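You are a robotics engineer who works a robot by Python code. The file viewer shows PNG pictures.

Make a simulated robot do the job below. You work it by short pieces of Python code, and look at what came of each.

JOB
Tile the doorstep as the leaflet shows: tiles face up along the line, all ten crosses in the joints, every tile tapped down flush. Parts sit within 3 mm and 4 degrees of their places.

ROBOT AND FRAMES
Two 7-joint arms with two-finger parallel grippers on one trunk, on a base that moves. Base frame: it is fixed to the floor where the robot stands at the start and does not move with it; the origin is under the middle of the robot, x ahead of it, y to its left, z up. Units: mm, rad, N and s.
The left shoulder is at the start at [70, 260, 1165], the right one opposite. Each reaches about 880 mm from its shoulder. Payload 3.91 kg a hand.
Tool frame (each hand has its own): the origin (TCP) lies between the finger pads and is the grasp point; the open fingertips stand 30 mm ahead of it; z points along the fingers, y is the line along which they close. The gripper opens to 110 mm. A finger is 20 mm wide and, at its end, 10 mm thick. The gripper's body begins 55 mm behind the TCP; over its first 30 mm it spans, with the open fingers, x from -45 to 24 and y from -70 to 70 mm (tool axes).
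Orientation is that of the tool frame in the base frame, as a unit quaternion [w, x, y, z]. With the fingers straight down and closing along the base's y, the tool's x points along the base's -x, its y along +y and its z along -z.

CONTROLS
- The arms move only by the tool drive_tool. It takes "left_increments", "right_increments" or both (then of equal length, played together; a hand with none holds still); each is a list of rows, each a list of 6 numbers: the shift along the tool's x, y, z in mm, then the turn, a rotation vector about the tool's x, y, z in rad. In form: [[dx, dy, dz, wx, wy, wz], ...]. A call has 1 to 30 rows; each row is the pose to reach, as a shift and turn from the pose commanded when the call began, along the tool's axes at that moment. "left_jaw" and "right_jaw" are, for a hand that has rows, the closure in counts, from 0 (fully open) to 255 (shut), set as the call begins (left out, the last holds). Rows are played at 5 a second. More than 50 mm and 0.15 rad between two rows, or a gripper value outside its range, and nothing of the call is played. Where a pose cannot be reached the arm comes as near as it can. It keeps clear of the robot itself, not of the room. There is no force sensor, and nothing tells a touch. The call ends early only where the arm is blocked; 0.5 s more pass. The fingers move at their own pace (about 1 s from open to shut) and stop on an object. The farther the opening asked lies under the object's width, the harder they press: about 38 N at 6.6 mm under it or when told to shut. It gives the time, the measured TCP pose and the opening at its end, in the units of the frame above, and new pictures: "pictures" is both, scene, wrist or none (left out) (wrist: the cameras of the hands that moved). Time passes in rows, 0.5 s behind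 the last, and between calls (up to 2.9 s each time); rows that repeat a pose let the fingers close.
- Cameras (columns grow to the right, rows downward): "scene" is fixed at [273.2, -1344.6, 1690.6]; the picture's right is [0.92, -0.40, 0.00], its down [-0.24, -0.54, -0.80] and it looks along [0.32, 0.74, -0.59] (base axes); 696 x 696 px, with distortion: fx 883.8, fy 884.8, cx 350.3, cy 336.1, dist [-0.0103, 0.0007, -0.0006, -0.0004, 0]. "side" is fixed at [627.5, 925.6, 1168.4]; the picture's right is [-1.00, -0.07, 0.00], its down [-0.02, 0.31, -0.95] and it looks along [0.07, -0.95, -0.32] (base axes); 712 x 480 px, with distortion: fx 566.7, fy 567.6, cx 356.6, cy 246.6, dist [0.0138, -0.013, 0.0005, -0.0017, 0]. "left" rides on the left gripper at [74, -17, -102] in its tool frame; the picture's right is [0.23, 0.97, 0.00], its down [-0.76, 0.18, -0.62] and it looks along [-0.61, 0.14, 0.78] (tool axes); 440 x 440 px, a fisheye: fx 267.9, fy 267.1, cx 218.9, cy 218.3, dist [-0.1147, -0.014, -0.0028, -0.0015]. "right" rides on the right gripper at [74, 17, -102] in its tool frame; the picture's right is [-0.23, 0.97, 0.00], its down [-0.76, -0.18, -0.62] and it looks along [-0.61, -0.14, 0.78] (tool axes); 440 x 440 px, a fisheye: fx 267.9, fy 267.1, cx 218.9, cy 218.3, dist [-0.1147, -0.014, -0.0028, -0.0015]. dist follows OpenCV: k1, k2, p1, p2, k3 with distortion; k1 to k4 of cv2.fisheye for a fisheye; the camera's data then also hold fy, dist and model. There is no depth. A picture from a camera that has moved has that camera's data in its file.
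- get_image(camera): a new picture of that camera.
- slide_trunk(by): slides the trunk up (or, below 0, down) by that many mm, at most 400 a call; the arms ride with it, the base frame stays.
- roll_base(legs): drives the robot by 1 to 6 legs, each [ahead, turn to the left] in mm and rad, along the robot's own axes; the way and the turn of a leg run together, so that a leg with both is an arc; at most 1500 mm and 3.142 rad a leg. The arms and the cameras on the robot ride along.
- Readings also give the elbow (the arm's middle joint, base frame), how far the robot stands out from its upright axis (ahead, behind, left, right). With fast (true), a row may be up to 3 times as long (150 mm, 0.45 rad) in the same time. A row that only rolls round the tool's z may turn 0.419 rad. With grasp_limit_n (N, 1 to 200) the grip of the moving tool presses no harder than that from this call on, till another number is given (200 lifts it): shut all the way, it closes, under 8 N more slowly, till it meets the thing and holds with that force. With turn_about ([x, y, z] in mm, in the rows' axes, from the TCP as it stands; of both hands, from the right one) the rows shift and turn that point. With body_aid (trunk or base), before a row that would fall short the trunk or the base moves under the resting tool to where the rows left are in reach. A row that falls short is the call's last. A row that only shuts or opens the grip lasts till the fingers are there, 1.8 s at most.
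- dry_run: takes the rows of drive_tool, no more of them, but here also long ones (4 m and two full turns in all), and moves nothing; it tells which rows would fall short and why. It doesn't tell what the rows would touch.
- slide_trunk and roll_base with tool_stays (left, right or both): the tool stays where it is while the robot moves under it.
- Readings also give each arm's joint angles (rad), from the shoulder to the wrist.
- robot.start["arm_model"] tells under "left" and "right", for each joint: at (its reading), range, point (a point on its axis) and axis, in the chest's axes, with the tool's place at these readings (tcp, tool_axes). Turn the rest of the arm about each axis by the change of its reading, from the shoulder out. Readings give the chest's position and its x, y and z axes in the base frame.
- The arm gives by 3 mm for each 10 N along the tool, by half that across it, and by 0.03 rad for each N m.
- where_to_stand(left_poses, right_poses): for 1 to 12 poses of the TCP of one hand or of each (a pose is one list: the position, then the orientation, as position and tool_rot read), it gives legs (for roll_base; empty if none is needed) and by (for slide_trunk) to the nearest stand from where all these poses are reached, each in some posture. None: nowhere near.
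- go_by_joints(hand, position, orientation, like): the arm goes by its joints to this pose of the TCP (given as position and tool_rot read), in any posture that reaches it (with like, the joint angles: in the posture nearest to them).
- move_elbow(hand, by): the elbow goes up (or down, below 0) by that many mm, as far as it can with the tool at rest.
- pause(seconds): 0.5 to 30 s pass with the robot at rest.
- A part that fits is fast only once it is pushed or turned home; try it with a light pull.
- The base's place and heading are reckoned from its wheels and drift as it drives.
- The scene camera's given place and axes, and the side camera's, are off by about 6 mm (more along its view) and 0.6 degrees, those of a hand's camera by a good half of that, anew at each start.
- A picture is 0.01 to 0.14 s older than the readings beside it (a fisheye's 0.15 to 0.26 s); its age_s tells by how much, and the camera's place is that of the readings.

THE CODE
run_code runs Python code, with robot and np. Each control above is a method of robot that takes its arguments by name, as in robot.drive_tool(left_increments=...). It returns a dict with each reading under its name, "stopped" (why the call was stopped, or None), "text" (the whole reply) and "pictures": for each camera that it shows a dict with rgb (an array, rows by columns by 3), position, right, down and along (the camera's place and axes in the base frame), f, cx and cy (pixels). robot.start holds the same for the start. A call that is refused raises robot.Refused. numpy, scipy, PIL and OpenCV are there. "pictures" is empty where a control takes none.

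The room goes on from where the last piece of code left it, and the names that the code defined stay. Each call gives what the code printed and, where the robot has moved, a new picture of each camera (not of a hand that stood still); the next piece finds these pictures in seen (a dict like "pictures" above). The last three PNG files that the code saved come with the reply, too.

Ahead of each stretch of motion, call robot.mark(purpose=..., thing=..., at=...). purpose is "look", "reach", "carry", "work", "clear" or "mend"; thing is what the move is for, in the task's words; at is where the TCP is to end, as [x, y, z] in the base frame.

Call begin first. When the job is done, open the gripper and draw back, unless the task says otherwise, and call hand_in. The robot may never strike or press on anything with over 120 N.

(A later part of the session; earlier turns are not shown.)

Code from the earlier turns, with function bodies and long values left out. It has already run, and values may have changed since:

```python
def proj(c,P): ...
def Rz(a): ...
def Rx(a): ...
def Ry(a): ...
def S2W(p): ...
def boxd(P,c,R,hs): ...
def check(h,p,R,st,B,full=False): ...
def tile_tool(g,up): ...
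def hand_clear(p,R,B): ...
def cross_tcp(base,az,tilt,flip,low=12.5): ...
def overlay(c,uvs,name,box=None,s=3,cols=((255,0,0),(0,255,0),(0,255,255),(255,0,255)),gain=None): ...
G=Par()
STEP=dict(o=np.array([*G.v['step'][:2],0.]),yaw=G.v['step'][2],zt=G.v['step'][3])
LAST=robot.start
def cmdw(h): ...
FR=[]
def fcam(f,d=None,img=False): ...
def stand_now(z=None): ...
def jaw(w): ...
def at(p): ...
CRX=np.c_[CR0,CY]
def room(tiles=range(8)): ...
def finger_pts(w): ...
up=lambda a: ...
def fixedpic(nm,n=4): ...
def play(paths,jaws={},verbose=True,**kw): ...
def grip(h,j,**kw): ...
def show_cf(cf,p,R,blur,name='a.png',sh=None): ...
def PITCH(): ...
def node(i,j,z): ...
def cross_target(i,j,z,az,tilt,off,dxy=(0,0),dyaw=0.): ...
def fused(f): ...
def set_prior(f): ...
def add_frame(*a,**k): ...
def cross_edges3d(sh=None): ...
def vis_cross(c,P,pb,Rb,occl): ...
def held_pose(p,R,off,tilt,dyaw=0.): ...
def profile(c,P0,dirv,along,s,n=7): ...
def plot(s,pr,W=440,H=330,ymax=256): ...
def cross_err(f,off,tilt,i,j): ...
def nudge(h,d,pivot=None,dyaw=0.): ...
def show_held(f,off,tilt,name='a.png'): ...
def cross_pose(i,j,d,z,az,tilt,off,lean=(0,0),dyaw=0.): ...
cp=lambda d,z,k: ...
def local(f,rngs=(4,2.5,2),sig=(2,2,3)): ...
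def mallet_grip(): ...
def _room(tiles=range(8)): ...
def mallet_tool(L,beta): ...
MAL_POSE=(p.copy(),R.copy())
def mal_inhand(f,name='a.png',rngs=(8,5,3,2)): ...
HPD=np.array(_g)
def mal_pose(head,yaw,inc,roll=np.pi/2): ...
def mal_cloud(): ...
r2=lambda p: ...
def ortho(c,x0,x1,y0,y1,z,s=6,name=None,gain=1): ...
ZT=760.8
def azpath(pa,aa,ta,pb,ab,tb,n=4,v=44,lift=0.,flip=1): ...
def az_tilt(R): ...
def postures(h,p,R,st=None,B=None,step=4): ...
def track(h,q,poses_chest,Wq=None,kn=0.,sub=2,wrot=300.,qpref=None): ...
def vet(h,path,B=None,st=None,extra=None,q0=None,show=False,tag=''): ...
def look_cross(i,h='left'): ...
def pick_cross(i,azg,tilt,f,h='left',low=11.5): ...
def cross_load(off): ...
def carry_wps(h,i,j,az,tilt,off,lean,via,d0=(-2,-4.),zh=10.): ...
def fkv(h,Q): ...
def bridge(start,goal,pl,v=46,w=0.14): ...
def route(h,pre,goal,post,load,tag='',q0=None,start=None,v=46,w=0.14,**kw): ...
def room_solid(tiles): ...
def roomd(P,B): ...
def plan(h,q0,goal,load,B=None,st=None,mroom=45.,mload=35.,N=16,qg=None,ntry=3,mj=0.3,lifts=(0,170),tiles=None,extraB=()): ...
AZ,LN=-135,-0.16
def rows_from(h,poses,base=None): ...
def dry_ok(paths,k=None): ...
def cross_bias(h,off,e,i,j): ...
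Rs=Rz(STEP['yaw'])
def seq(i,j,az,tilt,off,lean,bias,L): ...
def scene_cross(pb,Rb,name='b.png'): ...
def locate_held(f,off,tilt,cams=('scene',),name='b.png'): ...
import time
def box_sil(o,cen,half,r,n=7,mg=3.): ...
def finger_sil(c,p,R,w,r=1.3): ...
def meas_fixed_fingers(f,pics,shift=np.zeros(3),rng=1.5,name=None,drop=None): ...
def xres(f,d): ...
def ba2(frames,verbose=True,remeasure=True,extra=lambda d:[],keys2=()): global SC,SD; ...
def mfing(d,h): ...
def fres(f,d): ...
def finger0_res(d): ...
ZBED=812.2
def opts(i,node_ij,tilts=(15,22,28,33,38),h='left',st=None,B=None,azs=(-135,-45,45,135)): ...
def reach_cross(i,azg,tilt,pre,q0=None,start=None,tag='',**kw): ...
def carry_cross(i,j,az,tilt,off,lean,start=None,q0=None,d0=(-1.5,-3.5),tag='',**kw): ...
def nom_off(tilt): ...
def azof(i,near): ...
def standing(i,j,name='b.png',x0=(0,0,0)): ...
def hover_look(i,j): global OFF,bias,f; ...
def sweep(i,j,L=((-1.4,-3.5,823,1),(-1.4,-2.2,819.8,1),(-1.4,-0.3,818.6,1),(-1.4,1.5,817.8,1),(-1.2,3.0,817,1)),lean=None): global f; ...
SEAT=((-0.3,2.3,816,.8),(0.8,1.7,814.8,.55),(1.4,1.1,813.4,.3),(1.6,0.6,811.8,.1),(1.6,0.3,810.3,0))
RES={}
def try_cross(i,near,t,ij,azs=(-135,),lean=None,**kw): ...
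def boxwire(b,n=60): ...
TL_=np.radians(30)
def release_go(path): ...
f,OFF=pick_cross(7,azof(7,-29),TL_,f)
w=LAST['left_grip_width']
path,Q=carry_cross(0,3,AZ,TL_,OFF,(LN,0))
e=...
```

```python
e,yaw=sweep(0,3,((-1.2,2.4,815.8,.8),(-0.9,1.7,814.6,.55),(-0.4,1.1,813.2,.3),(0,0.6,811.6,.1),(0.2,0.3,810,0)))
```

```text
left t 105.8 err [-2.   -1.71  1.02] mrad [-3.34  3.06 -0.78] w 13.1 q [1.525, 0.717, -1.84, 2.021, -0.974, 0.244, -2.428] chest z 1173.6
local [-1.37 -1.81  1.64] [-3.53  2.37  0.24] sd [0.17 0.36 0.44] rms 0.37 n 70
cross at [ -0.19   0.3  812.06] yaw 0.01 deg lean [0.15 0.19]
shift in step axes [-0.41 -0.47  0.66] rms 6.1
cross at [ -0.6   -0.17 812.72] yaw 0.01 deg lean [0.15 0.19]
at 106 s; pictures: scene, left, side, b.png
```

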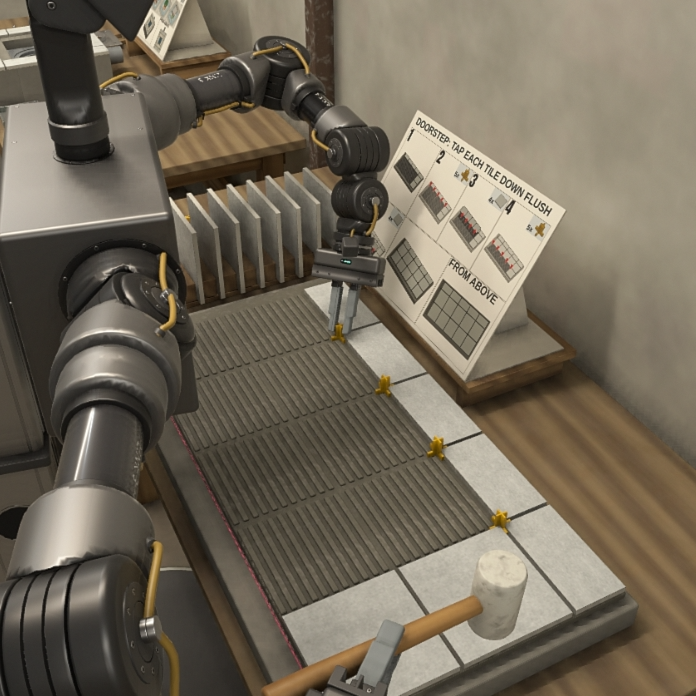

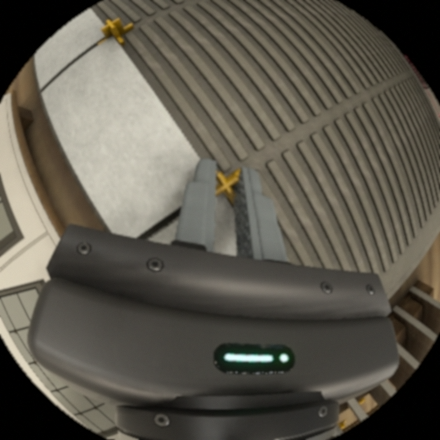

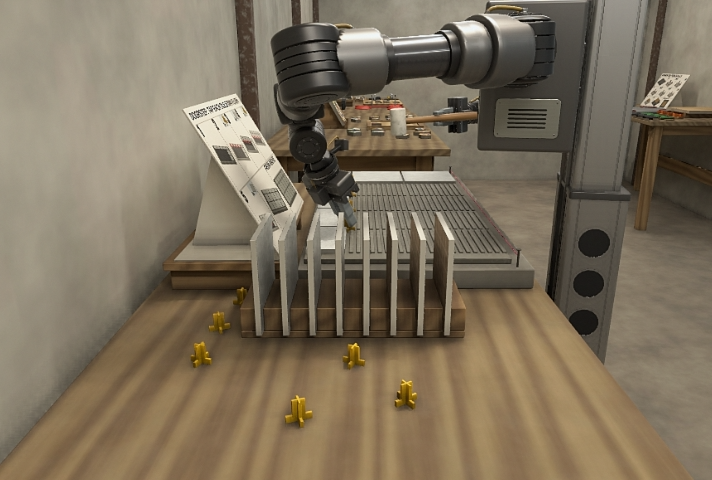

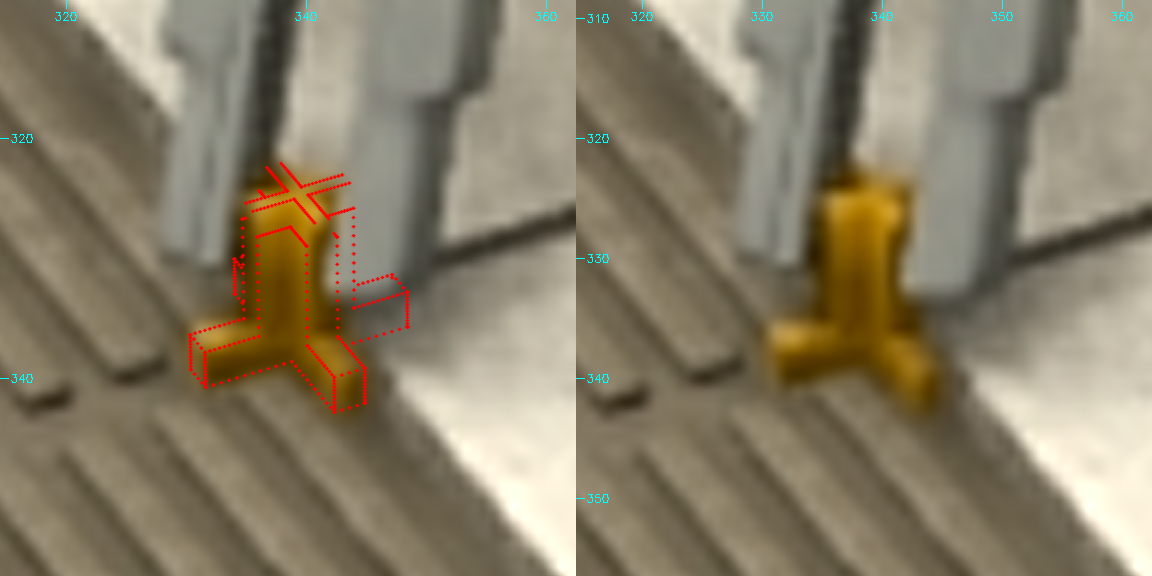

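```python
p0,R0=cmdw('left'); pre=[(p0+[0,0,22],R0,20),(p0+[0,0,45],R0,35)]; RES={}
try_cross(2,-22,16,(0,4),lean=(0,0),d0=(-2.5,3))
try_cross(2,-22,20,(0,4),azs=(-135,135),lean=(0,0),d0=(-2.5,3))
try_cross(2,68,20,(0,4),azs=(135,),lean=(0,0),d0=(-2.5,3))
c=fixedpic('scene',4); ortho(c,-60,90,540,680,ZBED,6,'a.png')
c=fcam(FR[2],img=True); ortho(c,-60,90,540,680,ZBED,6,'b.png')
```

```text
cross 2 az -22 t16 reach cost 0.28 left 22 rows: joint margin 0.28@17, chest 144@0, arm-room 66@0, hand-room 37@5, load-room 6@0, miss 0.0 mm 0.000 rad end q [ 1.68  1.68 -1.99  1.27 -1.04  0.24 -2.17] max dq 0.10
   hand clear at grip 85
   az -135 cost 0.24 left 23 rows: joint margin 0.21@18, chest 171@22, arm-room 96@22, hand-room 32@22, load-room 0@0, miss 0.0 mm 0.000 rad end q [ 1.65  1.05 -1.88  2.24 -1.21  0.12 -2.56] max dq 0.09
cross 2 az -22 t20 reach cost 0.28 left 21 rows: joint margin 0.28@13, chest 144@0, arm-room 66@0, hand-room 42@5, load-room 6@0, miss 0.0 mm 0.000 rad end q [ 1.68  1.72 -2.    1.29 -0.97  0.28 -2.17] max dq 0.11
   hand clear at grip 80
   az -135 cost 0.22 left 22 rows: joint margin 0.23@17, chest 173@21, arm-room 89@21, hand-room 27@21, load-room -1@0, miss 0.0 mm 0.000 rad end q [ 1.64  1.08 -1.86  2.19 -1.19  0.19 -2.62] max dq 0.09
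   az 135 cost 0.56 left 33 rows: joint margin 0.01@29, chest 139@32, arm-room 105@22, hand-room 49@10, load-room -1@0, miss 0.0 mm 0.000 rad end q [ 1.73  0.67 -2.02  2.18 -1.43  0.18  2.44] max dq 0.20
cross 2 az 68 t20 reach cost 0.34 left 31 rows: joint margin 0.21@27, chest 144@0, arm-room 66@0, hand-room 52@6, load-room 6@0, miss 0.0 mm 0.000 rad end q [ 1.63  1.63 -1.94  1.56 -1.14 -0.33 -0.34] max dq 0.09
   hand clear at grip 80
   az 135 cost 0.39 left 24 rows: joint margin 0.01@19, chest 139@23, arm-room 91@0, hand-room 46@6, load-room -1@0, miss 0.0 mm 0.000 rad end q [ 1.73  0.67 -2.02  2.18 -1.44  0.18  2.44] max dq 0.18
at 106 s; pictures: a.png, b.png
```

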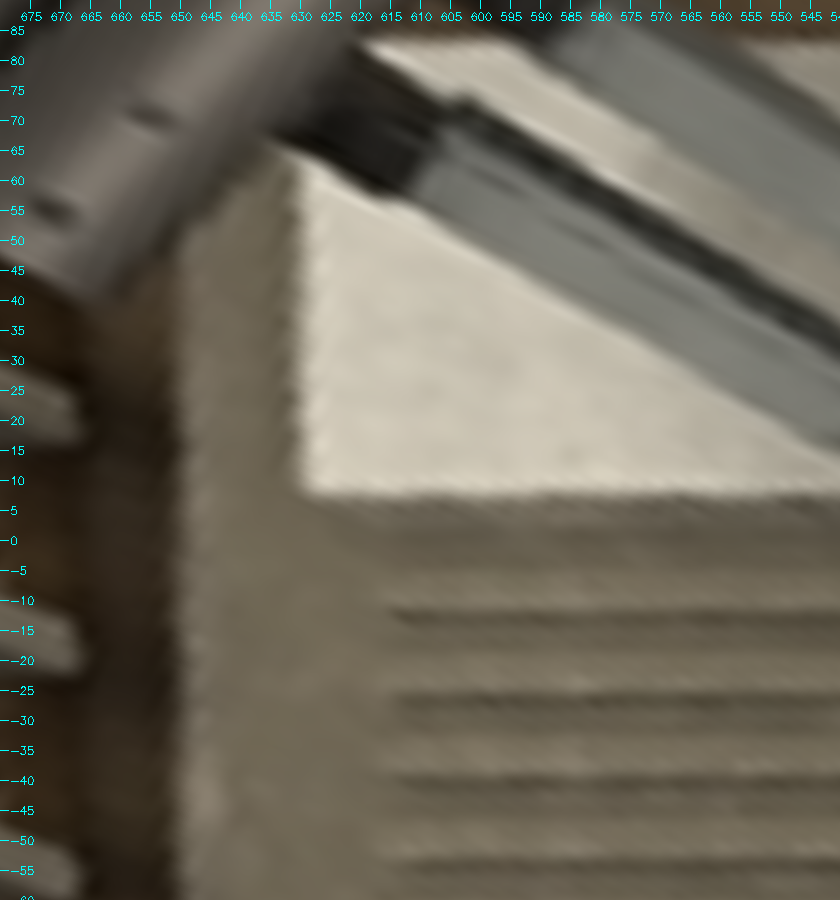

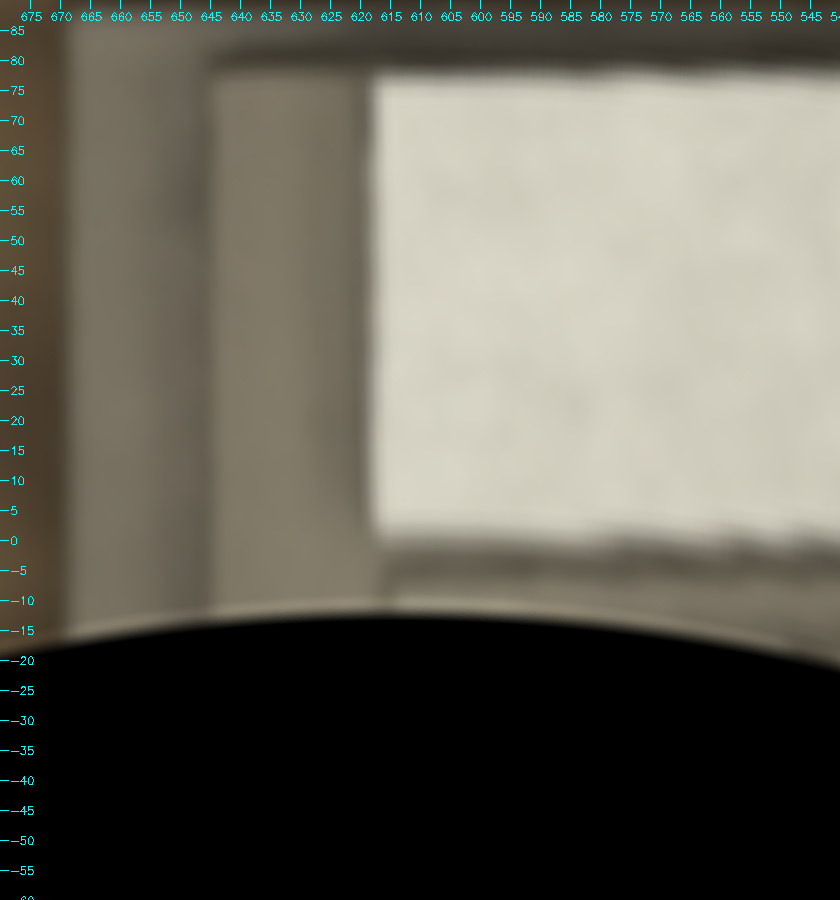

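```python
TL_=np.radians(16); path,Q=RES[2,-22,16]; dry_ok({'left':path})
release_go(path); f=look_cross(2); standing(0,3)
```

```text
dry: every row is in reach
left t 106.5 err [-0.71 -0.9   0.12] mrad [-0.4   2.01 -1.84] w 41.4 q [1.524, 0.716, -1.841, 2.019, -0.974, 0.244, -2.429] chest z 1173.6
left t 111.2 err [ 0.9  -0.96 -2.06] mrad [-0.62 -2.34 -2.03] w 41.4 q [1.587, 1.676, -1.922, 1.279, -1.014, 0.255, -2.157] chest z 1174.1
cross 2 [735.05 362.18] 22.731495753303946 moved [3.75 0.18] rms 3.4
cross at node (0, 3) [-0.47 -0.71] yaw 3.0 rms 7.0
at 111 s; pictures: scene, left, side, a.png, b.png
```

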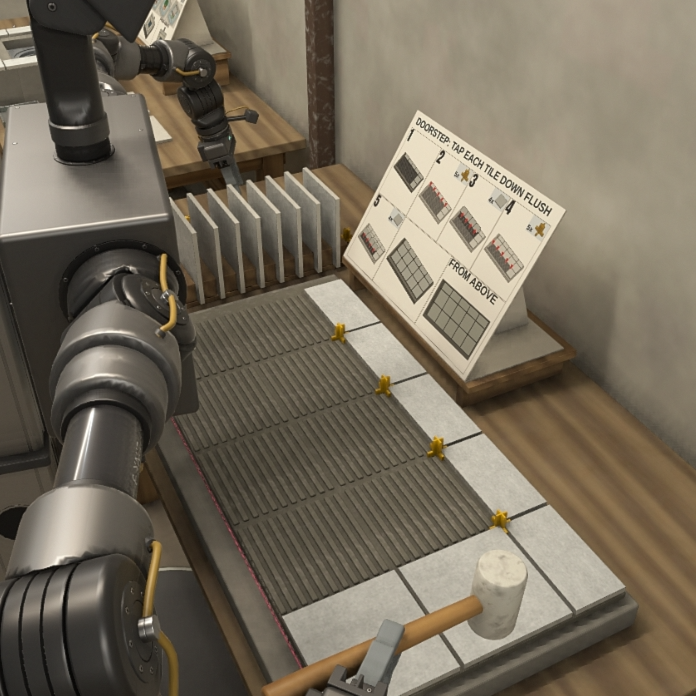

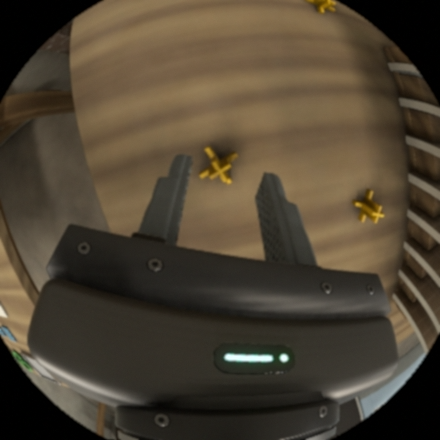

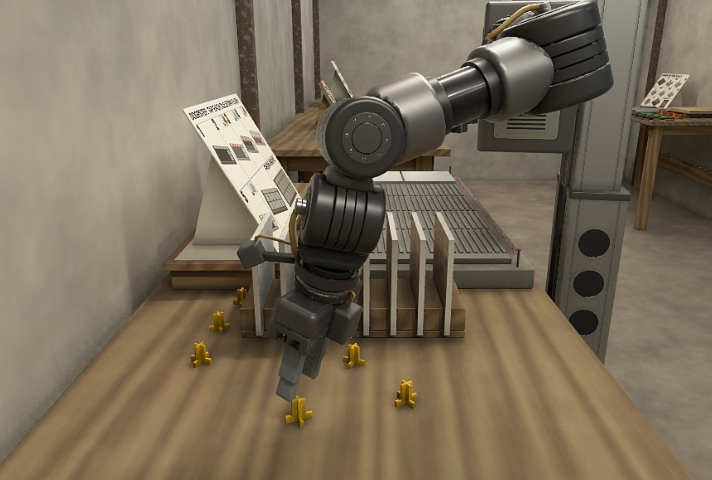

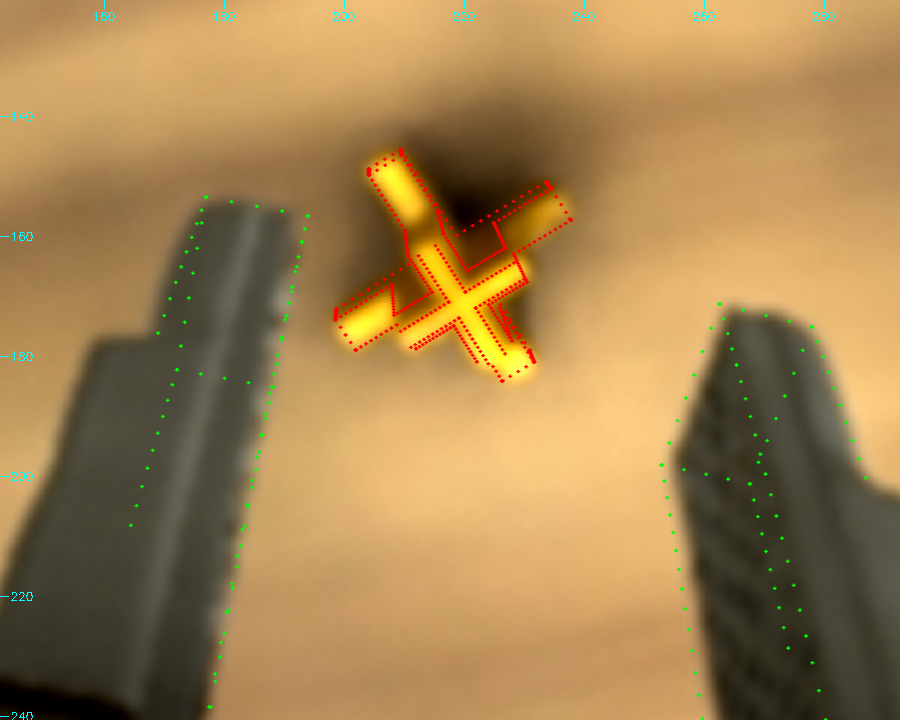

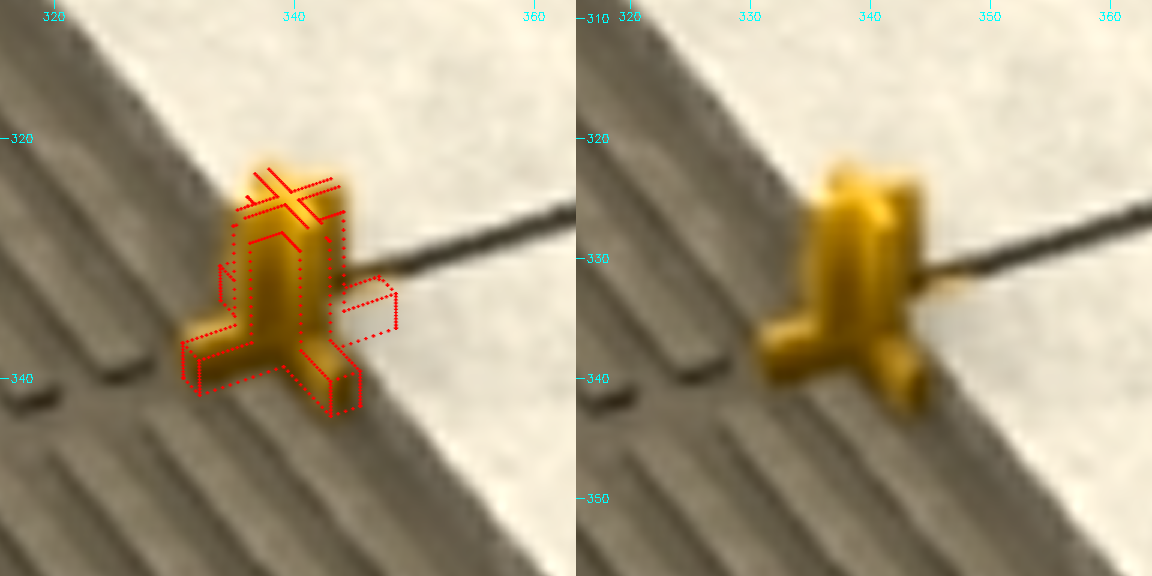

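```python
f,OFF=pick_cross(2,azof(2,-22),TL_,f)
w=LAST['left_grip_width']; assert 11.5<w<15.5
path,Q=carry_cross(0,4,AZ,TL_,OFF,(0,0),d0=(-2,4.5)); dry_ok({'left':path})
robot.mark(purpose='carry',thing='cross',at=at(path[-1][0]))
r=play({'left':path})
e,yaw=hover_look(0,4)
```

```text
left 5 rows: joint margin 0.46@0, chest 198@4, arm-room 175@4, hand-room 85@4, load-room 12@4, miss 0.0 mm 0.000 rad end q [ 1.53  1.63 -2.03  1.24 -0.86  0.31 -2.12] max dq 0.05
left t 114.1 err [ 0.82 -0.35 -1.36] mrad [-1.01  1.38  0.91] w 13.7 q [1.515, 1.627, -2.016, 1.246, -0.853, 0.307, -2.115] chest z 1174.1
off [-7.12  0.34 42.32]
cost 0.25 left 22 rows: joint margin 0.16@18, chest 172@21, arm-room 95@21, hand-room 31@21, load-room 1@0, miss 0.0 mm 0.000 rad end q [ 1.58  1.07 -1.78  2.24 -1.26  0.12 -2.57] max dq 0.09
dry: every row is in reach
left t 118.9 err [-0.04 -1.51 -1.85] mrad [ 2.93  4.52 -0.22] w 13.6 q [1.634, 1.052, -1.864, 2.234, -1.211, 0.115, -2.566] chest z 1176.1
local [-0.5 -1.1 -0.3] [ 2.03  2.15 -1.06] sd [0.19 0.29 0.31] rms 0.23 n 72
cross at [ -2.67   3.53 829.24] yaw -0.06 deg lean [ 0.12 -0.12]
shift in step axes [ 0.92  0.98 -0.49] rms 7.6
cross at [ -1.75   4.51 828.76] yaw -0.06 deg lean [ 0.12 -0.12]
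bias [-0.67 -0.97 -0.3 ]
at 119 s; pictures: scene, left, side, b.png, a.png
```

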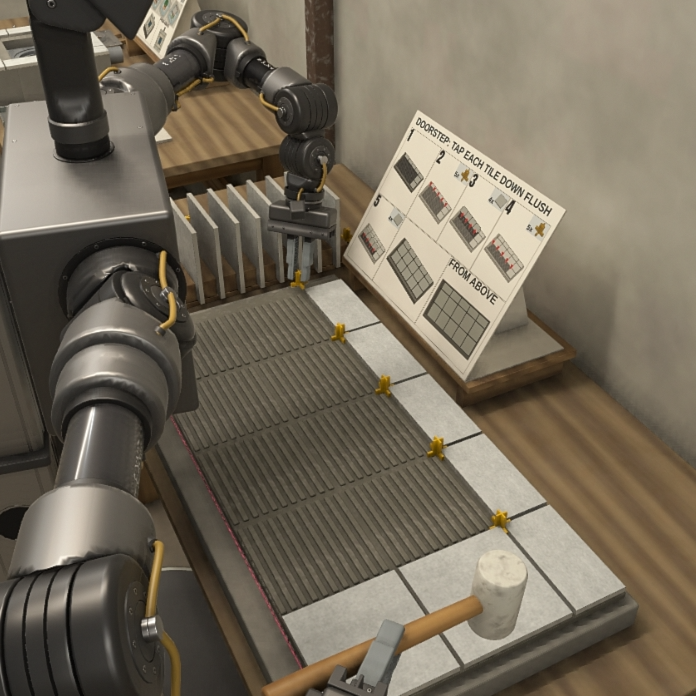

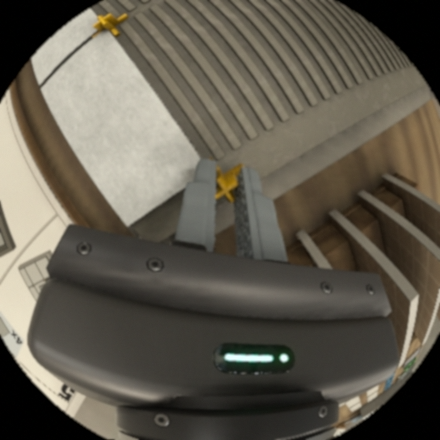

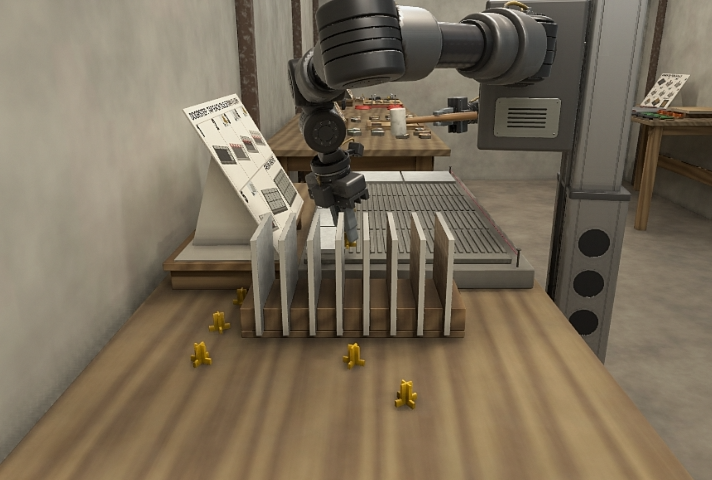

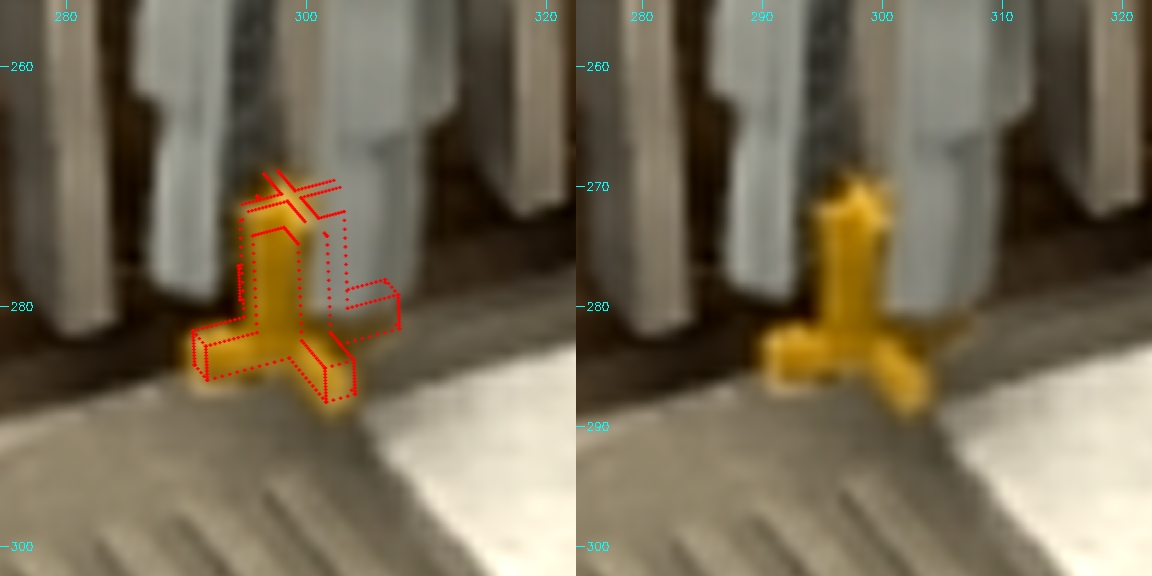

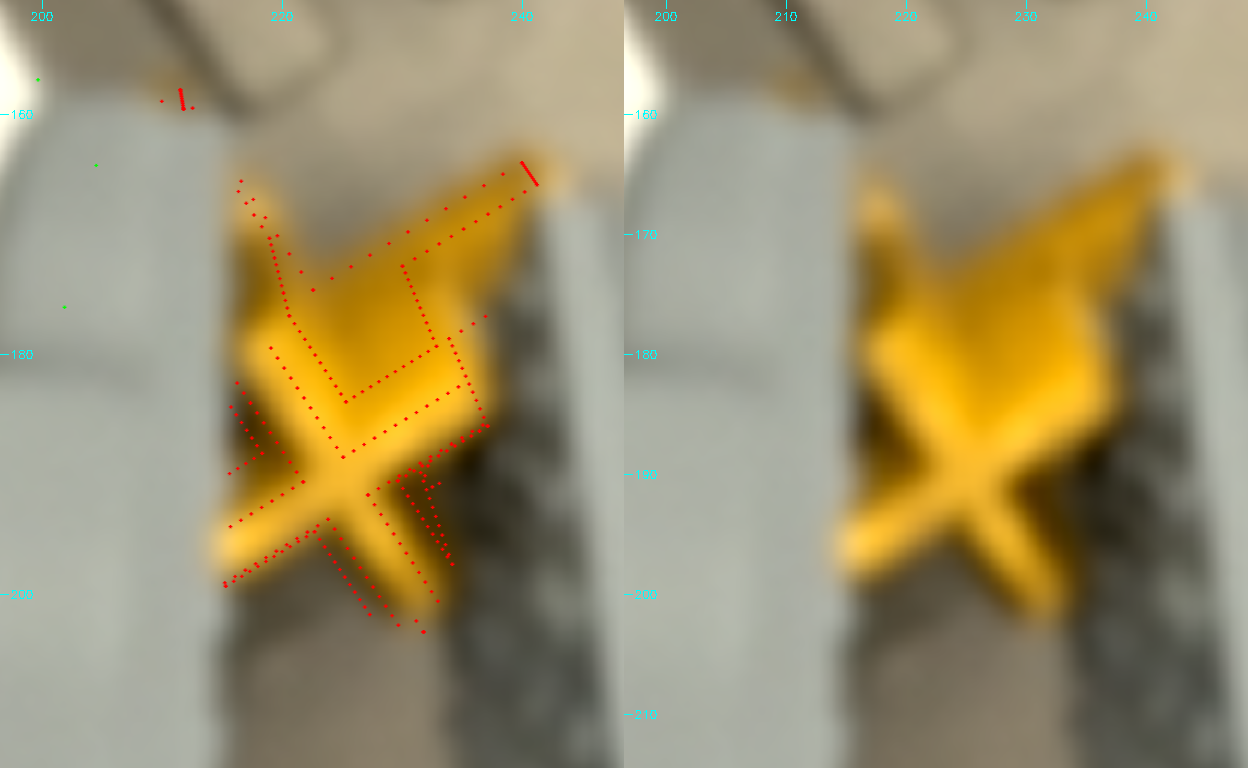

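```python
e,yaw=sweep(0,4,((-1.8,3.8,823,0),(-1.7,3.2,818,0),(-0.7,1.5,816,0),(0.3,0.2,814,0),(0.5,0,812,0),(0.5,0,810.5,0)))
```

```text
left t 120.3 err [-0.18 -1.55  0.01] mrad [ 2.93  4.52 -0.23] w 13.6 q [1.59, 1.033, -1.871, 2.201, -1.187, 0.08, -2.587] chest z 1176.2
local [-0.57 -0.4   0.71] [ 1.41  2.1  -0.78] sd [0.15 0.34 0.28] rms 0.24 n 66
cross at [  0.48   0.68 811.51] yaw -0.04 deg lean [ 0.11 -0.09]
shift in step axes [ 0.03 -0.13  0.58] rms 6.6
cross at [  0.52   0.55 812.09] yaw -0.04 deg lean [ 0.11 -0.09]
at 120 s; pictures: scene, left, side, b.png
```

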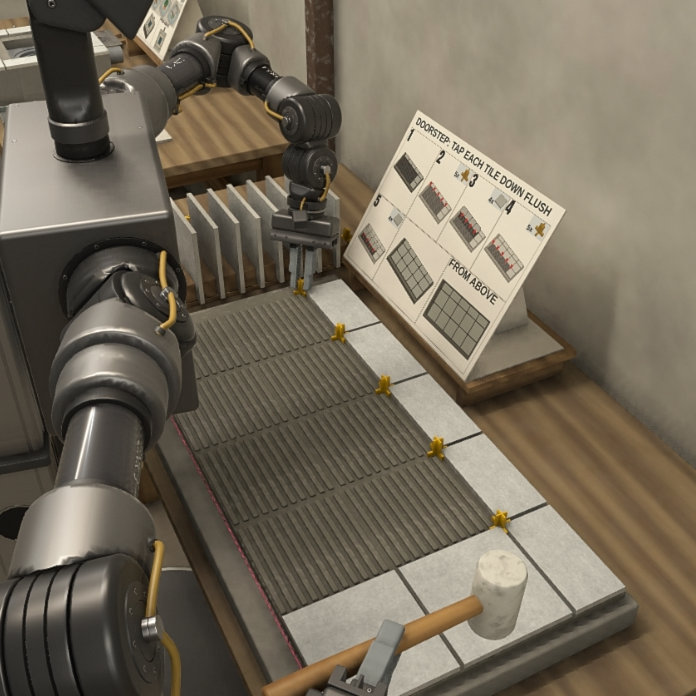

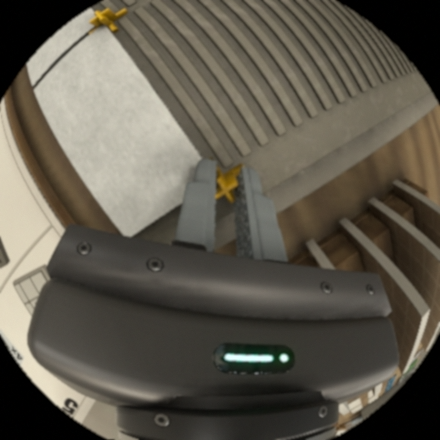

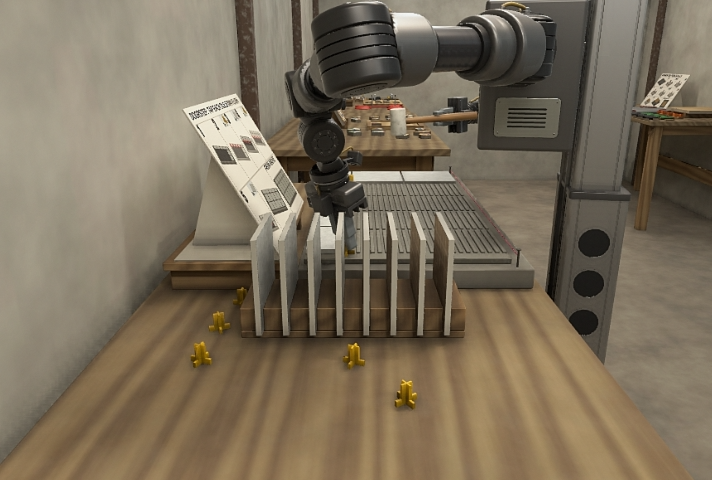

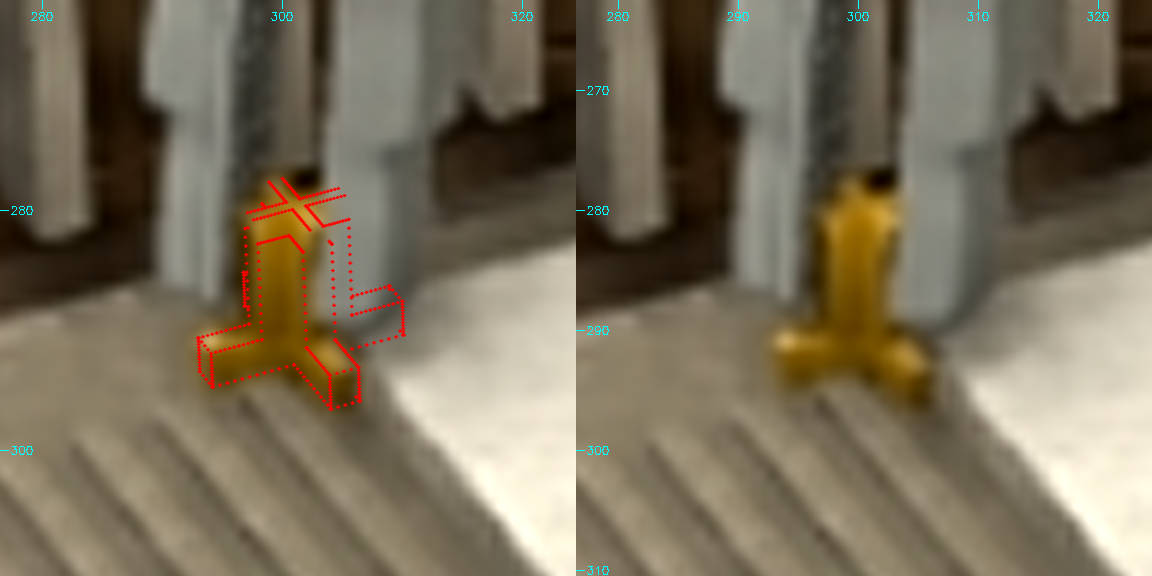

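```python
TS=149.9; ZRIB=815.4; DG=28.
def tgrip(g,up,D=DG):
    "TCP pose in the tile's frame (x away from the gripped edge, z out of the face)"
    R=tile_tool(g,up); return np.array([-TS/2+D,-D/2*np.tan(g),0])-30*R[:,2],R
def tile_rack(k):
    r=G.v['rack']; return np.array([r[0],r[1],r[3]-TS/2])+Rz(r[2])@[k*r[4]+G.v['rdx'][k],G.v['rdy'][k],0],Rz(r[2]+np.pi)@Ry(np.pi/2)
def tile_lay(i,j,al,xt=-4.3,y=0.,zb=ZRIB,yaw=0.,roll=0.):
    "tile pose, tilted by al, with its far top edge at xt from the node line and its far bottom edge at height zb"
    R=Rz(STEP['yaw']+yaw)@Rx(roll)@Ry(al); far=S2W([-PITCH()*i+xt-8*np.sin(al),PITCH()*(j+.5)+y,zb]); return far+R@[-TS/2,0,4],R
def comp(a,b): return a[0]+a[1]@b[0],a[1]@b[1]
def inv(a): return -a[1].T@a[0],a[1].T
def finger_pose(i,j,th,g,up,w,xe,zc,y=0.):
    "TCP pose, pitched by th, with the lower finger's foremost top corner at xe from the node line and its lowest corner at height zc"
    R=Rz(STEP['yaw'])@Ry(th)@tile_tool(g,up); s=-1 if up else 1; C=np.array([[x,s*(w/2+t),30] for x in(-10,10) for t in(0,10)])@R.T; Cs=C@Rs; k=Cs[:,0].argmax()
    tip=(R@[0,s*w/2,30])@Rs; p=S2W([-PITCH()*i+xe-Cs[k,0],PITCH()*(j+.5)+y-(Cs[k,1] if abs(g)>0.1 else tip[1]),zc-Cs[:,2].min()]); return p,R
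def tile_poses(i,j,g,up,al,th):
    gp=tgrip(g,up); return [comp(tile_lay(i,j,al,zb=ZRIB+30),gp),comp(tile_lay(i,j,al),gp),finger_pose(i,j,th,g,up,110,-160,ZRIB+2)]
def tile_score(st,i,j,k,g,up,al=0.55,th=0.65,B=None,zr=None):
    B=B or room(range(k+1)); s=9
    for p,R in tile_poses(i,j,g,up,al,th):
        s=min(s,check('left',p,R,st,B),hand_clear(p,R,B)/30)
        if s<0: return s,0
    p,R=comp(tile_rack(k),tgrip(g,up)); st2=st if zr is None else (*st[:3],zr); return s,min(check('left',p,R,st2,B),check('left',p+[0,0,55],R,st2,B))
t0=time.time(); M=(185,-420,-0.4,1172)
for j in range(4):
    for up_ in(0,1):
        print(j,up_,[(gd,)+tuple(round(float(v),2) for v in tile_score(M,0,j,7-j,np.radians(gd),up_)) for gd in(-20,0,10,20,30,40,50)])
print(time.time()-t0)
```

```text
0 0 [(-20, -1.0, 0.0), (0, -1.0, 0.0), (10, -1.0, 0.0), (20, -1.0, 0.0), (30, 0.17, 0.47), (40, 0.34, 0.39), (50, 0.34, 0.3)]
0 1 [(-20, -1.0, 0.0), (0, -1.0, 0.0), (10, -1.0, 0.0), (20, -1.0, 0.0), (30, 0.17, 0.47), (40, 0.34, 0.39), (50, 0.34, 0.3)]
1 0 [(-20, -1.0, 0.0), (0, -1.0, 0.0), (10, -1.0, 0.0), (20, -1.0, 0.0), (30, -1.0, 0.0), (40, -1.0, 0.0), (50, -1.0, 0.0)]
1 1 [(-20, -1.0, 0.0), (0, -1.0, 0.0), (10, -1.0, 0.0), (20, -1.0, 0.0), (30, -1.0, 0.0), (40, -1.0, 0.0), (50, -1.0, 0.0)]
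2 0 [(-20, -1.0, 0.0), (0, -1.0, 0.0), (10, -1.0, 0.0), (20, -1.0, 0.0), (30, -1.0, 0.0), (40, -1.0, 0.0), (50, -1.0, 0.0)]
2 1 [(-20, -1.0, 0.0), (0, -1.0, 0.0), (10, -1.0, 0.0), (20, -1.0, 0.0), (30, -1.0, 0.0), (40, -1.0, 0.0), (50, -1.0, 0.0)]
3 0 [(-20, -1.0, 0.0), (0, -1.0, 0.0), (10, -1.0, 0.0), (20, -1.0, 0.0), (30, -1.0, 0.0), (40, -1.0, 0.0), (50, 0.04, 0.44)]
3 1 [(-20, -1.0, 0.0), (0, -1.0, 0.0), (10, -1.0, 0.0), (20, -1.0, 0.0), (30, -1.0, 0.0), (40, -1.0, 0.0), (50, 0.04, 0.44)]
0.3414764404296875
at 120 s; pictures: none, as the robot has not moved
```

```python
BK={k:room(range(k+1)) for k in range(8)}
def best_tile(st,i,j,k,gs=(-40,-20,0,20,30,40),al=0.55,th=0.65,floor=0.):
    best=(floor,None)
    for gd in gs:
        g=np.radians(gd); s=9
        for p,R in TP[i,j,gd]+RP[k,gd]:
            s=min(s,check('left',p,R,st,BK[k]))
            if s<=best[0]: break
        if s>best[0]: best=(round(float(s),2),gd)
    return best
GSD=(-40,-20,0,10,20,30,40)
TP={(i,j,gd):tile_poses(i,j,np.radians(gd),0,0.55,0.65)[::-1][::2] for i in(0,1) for j in range(4) for gd in GSD}
RP={}
for k in range(8):
    for gd in GSD:
        p,R=comp(tile_rack(k),tgrip(np.radians(gd),0)); RP[k,gd]=[(p,R),(p+[0,0,55],R)]
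t0=time.time(); OUT={0:[],1:[]}
for z in(1170,1290,1410):
  for x in(-40,30,100,170,240):
    for y in range(-640,-50,80):
      for hd in(-0.8,-0.5,-0.2,0.1,0.4):
        st=(x,y,hd,z)
        for i in(0,1):
            L=[]
            for j in(1,0,2,3):
                b=best_tile(st,i,j,(7 if i==0 else 3)-j,gs=(40,30,20,0,-20),floor=0.08); L.append((j,)+b)
                if b[1] is None: break
            else: OUT[i].append((min(l[1] for l in L),st,sorted(L)))
print(time.time()-t0)
for i in(0,1):
    print('row',i)
    for z in(1170,1290,1410):
        for o in sorted([o for o in OUT[i] if o[1][3]==z],key=lambda o:-o[0])[:6]: print(o)
```

```text
39.09067344665527
row 0
(0.14, (-40, -80, -0.8, 1170), [(0, 0.17, 40), (1, 0.53, 20), (2, 0.35, 40), (3, 0.14, 30)])
(0.1, (30, -160, -0.5, 1170), [(0, 0.25, 40), (1, 0.43, 30), (2, 0.3, 40), (3, 0.1, 40)])
(0.26, (30, -320, -0.8, 1290), [(0, 0.33, 30), (1, 0.43, 40), (2, 0.26, 40), (3, 0.34, 40)])
(0.26, (30, -240, -0.8, 1290), [(0, 0.47, 20), (1, 0.49, 30), (2, 0.31, 40), (3, 0.26, 40)])
(0.24, (30, -160, -0.8, 1290), [(0, 0.39, 40), (1, 0.59, 30), (2, 0.41, 40), (3, 0.24, 40)])
(0.23, (100, -480, -0.5, 1290), [(0, 0.23, 40), (1, 0.27, 40), (2, 0.25, 40), (3, 0.44, 40)])
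(0.23, (100, -320, -0.5, 1290), [(0, 0.44, 30), (1, 0.41, 30), (2, 0.25, 40), (3, 0.23, 40)])
(0.22, (170, -400, -0.2, 1290), [(0, 0.29, 30), (1, 0.36, 30), (2, 0.22, 40), (3, 0.25, 40)])
(0.4, (100, -240, -0.8, 1410), [(0, 0.4, 30), (1, 0.5, 40), (2, 0.55, 30), (3, 0.49, 30)])
(0.39, (100, -320, -0.8, 1410), [(0, 0.39, 20), (1, 0.54, 40), (2, 0.56, 40), (3, 0.39, 0)])
(0.34, (170, -240, -0.8, 1410), [(0, 0.34, 40), (1, 0.38, 40), (2, 0.5, 40), (3, 0.44, 40)])
(0.33, (170, -320, -0.8, 1410), [(0, 0.4, 30), (1, 0.52, 40), (2, 0.49, 40), (3, 0.33, 40)])
(0.33, (240, -560, -0.5, 1410), [(0, 0.33, 40), (1, 0.49, 40), (2, 0.4, 30), (3, 0.33, 30)])
(0.33, (240, -480, -0.5, 1410), [(0, 0.39, 40), (1, 0.51, 40), (2, 0.51, 40), (3, 0.33, 40)])
row 1
(0.25, (-40, -400, -0.2, 1290), [(0, 0.25, 30), (1, 0.41, 20), (2, 0.32, 40), (3, 0.28, 40)])
(0.23, (100, -560, 0.1, 1290), [(0, 0.31, 40), (1, 0.24, 40), (2, 0.23, 40), (3, 0.34, 30)])
(0.21, (-40, -480, -0.5, 1290), [(0, 0.38, 40), (1, 0.25, 40), (2, 0.21, 40), (3, 0.42, 40)])
(0.21, (30, -560, -0.2, 1290), [(0, 0.3, 40), (1, 0.21, 40), (2, 0.24, 40), (3, 0.44, 40)])
(0.2, (-40, -320, -0.2, 1290), [(0, 0.2, 40), (1, 0.37, 20), (2, 0.32, 20), (3, 0.21, 30)])
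(0.2, (30, -400, -0.2, 1290), [(0, 0.26, 40), (1, 0.33, 30), (2, 0.2, 40), (3, 0.21, 40)])
(0.41, (-40, -240, -0.8, 1410), [(0, 0.41, 40), (1, 0.49, 40), (2, 0.54, 40), (3, 0.47, 30)])
(0.41, (240, -640, 0.1, 1410), [(0, 0.41, 40), (1, 0.48, 40), (2, 0.52, 40), (3, 0.46, 0)])
(0.38, (30, -480, -0.5, 1410), [(0, 0.38, 40), (1, 0.56, 40), (2, 0.52, 40), (3, 0.41, 40)])
(0.37, (-40, -320, -0.8, 1410), [(0, 0.45, 20), (1, 0.56, 40), (2, 0.54, 40), (3, 0.37, 0)])
(0.37, (170, -560, -0.2, 1410), [(0, 0.41, 40), (1, 0.49, 40), (2, 0.52, 40), (3, 0.37, 20)])
(0.36, (240, -560, -0.2, 1410), [(0, 0.37, 40), (1, 0.49, 40), (2, 0.53, 40), (3, 0.36, 30)])
at 120 s; pictures: none, as the robot has not moved
```

```python
B4=room(range(4)); B0_=room([])
CPK={}; CPL={}
for t in(16,22,30,38):
    for i in(3,4,5,6,8):
        CPK[i,t]=[]
        for k in range(4):
            az=CRX[i,2]+np.pi/4+k*np.pi/2; p,R=cross_tcp([*CRX[i,:2],ZT],az,np.radians(t),1,11.5)
            if hand_clear(p,R,B4)>10 and roomd(finger_pts(36)@R.T+p,B4[1:]).min()>4: CPK[i,t].append((round((np.degrees(az)+180)%360-180),p,R))
    for j in range(5):
        CPL[j,t]=[]
        for az in(-135,-45,45,135):
            p,R=cross_tcp(node(1,j,ZBED),STEP['yaw']+np.radians(az),np.radians(t),1,11.5)
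            if hand_clear(p,R,B4)>10: CPL[j,t].append((az,p,R))
print({k:[a[0] for a in v] for k,v in CPK.items()})
import itertools
def cross_score(st):
    pk={k:max([(check('left',p,R,st,B4),az) for az,p,R in v]+[(-1,0)]) for k,v in CPK.items()}; pl={k:max([(check('left',p,R,st,B4),az) for az,p,R in v]+[(-1,0)]) for k,v in CPL.items()}
    S={(i,j):max((min(pk[i,t][0],pl[j,t][0]),t,pk[i,t][1],pl[j,t][1]) for t in(16,22,30,38)) for i in(3,4,5,6,8) for j in range(5)}
    pm=max(itertools.permutations((3,4,5,6,8)),key=lambda pm:sorted(S[i,j][0] for j,i in enumerate(pm))); return round(float(min(S[i,j][0] for j,i in enumerate(pm))),2),[(i,j,round(float(S[i,j][0]),2))+S[i,j][1:] for j,i in enumerate(pm)]
def tap_score(st,i,yaws=(0,20,40,60,80)):
    return [max((round(float(min(check('right',*mal_pose(S2W([-155.2*(i+.5),155.2*(j+.5),z]),np.radians(y),0.17,-np.pi/2),st,B0_) for z in(866,930))),2),y) for y in yaws) for j in range(4)]
t0=time.time(); OUT2=[]
for x in(110,170,230,290):
  for y in (-640,-570,-500,-430,-360):
    for hd in(-0.65,-0.5,-0.35,-0.2,-0.05,0.1):
        st=(x,y,hd,1420); L=[]
        for i,j in((1,2),(1,0),(1,3),(0,0),(1,1),(0,3),(0,2),(0,1)):
            b=best_tile(st,i,j,(7 if i==0 else 3)-j,gs=(40,30,20,0),floor=0.2); L.append((i,j)+b)
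            if b[1] is None: break
        else: OUT2.append([min(l[2] for l in L),st,sorted(L)])
print(time.time()-t0,len(OUT2))
for o in sorted(OUT2,key=lambda o:-o[0])[:24]:
    st=o[1]; cs=max((cross_score((*st[:3],z))[0],z) for z in(1130,1250)); tp=[min(tap_score(st,i))[0] for i in(0,1)]; ml=max((round(float(check('right',*MAL_POSE,(*st[:3],z),B0_)),2),z) for z in(1100,1200))
    print(o[0],st,[l[3] for l in o[2]],'cross',cs,'tap',tp,'mallet',ml)
print(time.time()-t0)
```

```text
{(3, 16): [83, 173, -97, -7], (4, 16): [-154], (5, 16): [28, 118, -152, -62], (6, 16): [160, -110, -20], (8, 16): [], (3, 22): [83, 173, -97, -7], (4, 22): [-154], (5, 22): [28, 118, -152, -62], (6, 22): [160, -110, -20], (8, 22): [], (3, 30): [83, 173, -97, -7], (4, 30): [-154, -64], (5, 30): [28, 118, -152, -62], (6, 30): [160, -110, -20], (8, 30): [], (3, 38): [83, 173, -97, -7], (4, 38): [-154, -64], (5, 38): [28, 118, -152, -62], (6, 38): [160, -110, -20], (8, 38): []}
9.138185501098633 6
0.33 (290, -570, -0.2, 1420) [30, 40, 40, 30, 40, 40, 40, 30] cross (-1.0, 1250) tap [-0.3, -0.11] mallet (0.27, 1100)
0.22 (230, -500, -0.5, 1420) [40, 40, 30, 40, 40, 40, 40, 40] cross (-1.0, 1250) tap [-1.0, -0.04] mallet (-1.0, 1200)
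0.22 (290, -570, -0.35, 1420) [40, 40, 30, 30, 40, 40, 40, 30] cross (-1.0, 1250) tap [-1.0, -0.14] mallet (0.01, 1100)
0.22 (290, -570, -0.05, 1420) [40, 30, 30, 30, 40, 30, 30, 30] cross (-1.0, 1250) tap [-0.18, -0.03] mallet (0.52, 1100)
0.21 (110, -360, -0.65, 1420) [30, 30, 40, 0, 30, 40, 30, 40] cross (-1.0, 1250) tap [-1.0, 0.06] mallet (-1.0, 1200)
0.21 (230, -500, -0.35, 1420) [40, 40, 40, 40, 40, 40, 40, 40] cross (-1.0, 1250) tap [-0.27, 0.01] mallet (-1.0, 1200)
13.305464267730713
at 120 s; pictures: none, as the robot has not moved
```

```python
names=['table','bed','rack']+['tile%d'%k for k in range(4)]+['leaf','plinth','prop','wall','slab']
def worst(X,B=B4,skip=1):
    d=[boxd(X,*b).min() for b in B]; k=skip+int(np.argmin(d[skip:])); return '%s %.0f'%(names[k],d[k])
for fl in(1,0):
  for k in range(4):
    az=CRX[8,2]+np.pi/4+k*np.pi/2
    for t in(0,8,16,24,32,40):
        p,R=cross_tcp([*CRX[8,:2],ZT],az,np.radians(t),fl,11.5)
        print(fl,round((np.degrees(az)+180)%360-180),t,'hand',worst(HPD@R.T+p),'| fingers',worst(finger_pts(28)@R.T+p),'| C %.2f'%check('left',p,R,stand_now(),B4),'M %.2f'%max(check('left',p,R,(290,-570,-0.2,z),B4) for z in(1050,1130,1250)))
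c=fcam(FR[2],img=True); overlay(c,[proj(c,boxwire(B4[2],40)),proj(c,boxwire(B4[8],60))],'a.png',(220,20,380,180),6,gain=1)
```

```text
1 49 0 hand leaf 5 | fingers rack -3 | C 0.06 M 0.06
1 49 8 hand leaf -2 | fingers rack -3 | C 0.04 M 0.04
1 49 16 hand leaf -3 | fingers rack -4 | C 0.07 M 0.07
1 49 24 hand leaf -3 | fingers rack -5 | C 0.15 M 0.15
1 49 32 hand leaf -5 | fingers rack -7 | C 0.21 M 0.21
1 49 40 hand plinth -7 | fingers rack -9 | C 0.15 M 0.25
1 139 0 hand leaf -1 | fingers rack 8 | C 0.06 M 0.06
1 139 8 hand leaf -1 | fingers rack 6 | C -0.11 M -0.11
1 139 16 hand leaf -3 | fingers rack 5 | C -0.25 M -0.25
1 139 24 hand leaf 1 | fingers plinth 4 | C -0.19 M -0.19
1 139 32 hand leaf 1 | fingers plinth 0 | C -0.20 M -0.23
1 139 40 hand plinth -7 | fingers plinth -5 | C -0.16 M -0.25
1 -131 0 hand leaf -3 | fingers rack -3 | C 0.06 M 0.06
1 -131 8 hand leaf 4 | fingers rack -1 | C 0.16 M 0.16
1 -131 16 hand leaf -0 | fingers rack -2 | C 0.29 M 0.08
1 -131 24 hand leaf -1 | fingers rack -3 | C 0.22 M -1.00
1 -131 32 hand leaf 7 | fingers rack -3 | C 0.23 M -1.00
1 -131 40 hand leaf 24 | fingers rack -3 | C -1.00 M -1.00
1 -41 0 hand leaf -4 | fingers rack 8 | C 0.06 M 0.06
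1 -41 8 hand leaf -0 | fingers rack 6 | C 0.24 M 0.24
1 -41 16 hand leaf -0 | fingers rack 4 | C 0.41 M 0.41
1 -41 24 hand leaf -2 | fingers rack 3 | C 0.56 M 0.52
1 -41 32 hand leaf 17 | fingers rack 2 | C 0.57 M 0.54
1 -41 40 hand rack 13 | fingers rack 1 | C 0.42 M 0.43
0 49 0 hand leaf -3 | fingers rack -3 | C 0.06 M 0.06
0 49 8 hand leaf 3 | fingers rack -3 | C 0.04 M 0.04
0 49 16 hand leaf -3 | fingers rack -4 | C 0.07 M 0.07
0 49 24 hand leaf -3 | fingers rack -5 | C 0.15 M 0.15
0 49 32 hand leaf -5 | fingers rack -7 | C 0.21 M 0.21
0 49 40 hand bed -7 | fingers rack -9 | C 0.15 M 0.25
0 139 0 hand leaf -4 | fingers rack 8 | C 0.06 M 0.06
0 139 8 hand leaf -1 | fingers rack 6 | C -0.11 M -0.11
0 139 16 hand leaf -3 | fingers rack 5 | C -0.25 M -0.25
0 139 24 hand leaf 1 | fingers plinth 4 | C -0.19 M -0.19
0 139 32 hand prop -4 | fingers plinth 0 | C -0.20 M -0.23
0 139 40 hand plinth -9 | fingers plinth -5 | C -0.16 M -0.25
0 -131 0 hand leaf 5 | fingers rack -3 | C 0.06 M 0.06
0 -131 8 hand leaf 16 | fingers rack -1 | C 0.16 M 0.16
0 -131 16 hand leaf 29 | fingers rack -2 | C 0.29 M 0.08
0 -131 24 hand plinth 40 | fingers rack -3 | C 0.26 M -1.00
0 -131 32 hand plinth 42 | fingers rack -3 | C 0.23 M -1.00
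0 -131 40 hand rack 40 | fingers rack -3 | C -1.00 M -1.00
0 -41 0 hand leaf -1 | fingers rack 8 | C 0.06 M 0.06
0 -41 8 hand leaf 4 | fingers rack 6 | C 0.24 M 0.24
0 -41 16 hand leaf 10 | fingers rack 4 | C 0.41 M 0.41
0 -41 24 hand leaf 18 | fingers rack 3 | C 0.56 M 0.52
0 -41 32 hand leaf 27 | fingers rack 2 | C 0.57 M 0.54
0 -41 40 hand rack 11 | fingers rack 1 | C 0.42 M 0.43
at 120 s; pictures: a.png
```

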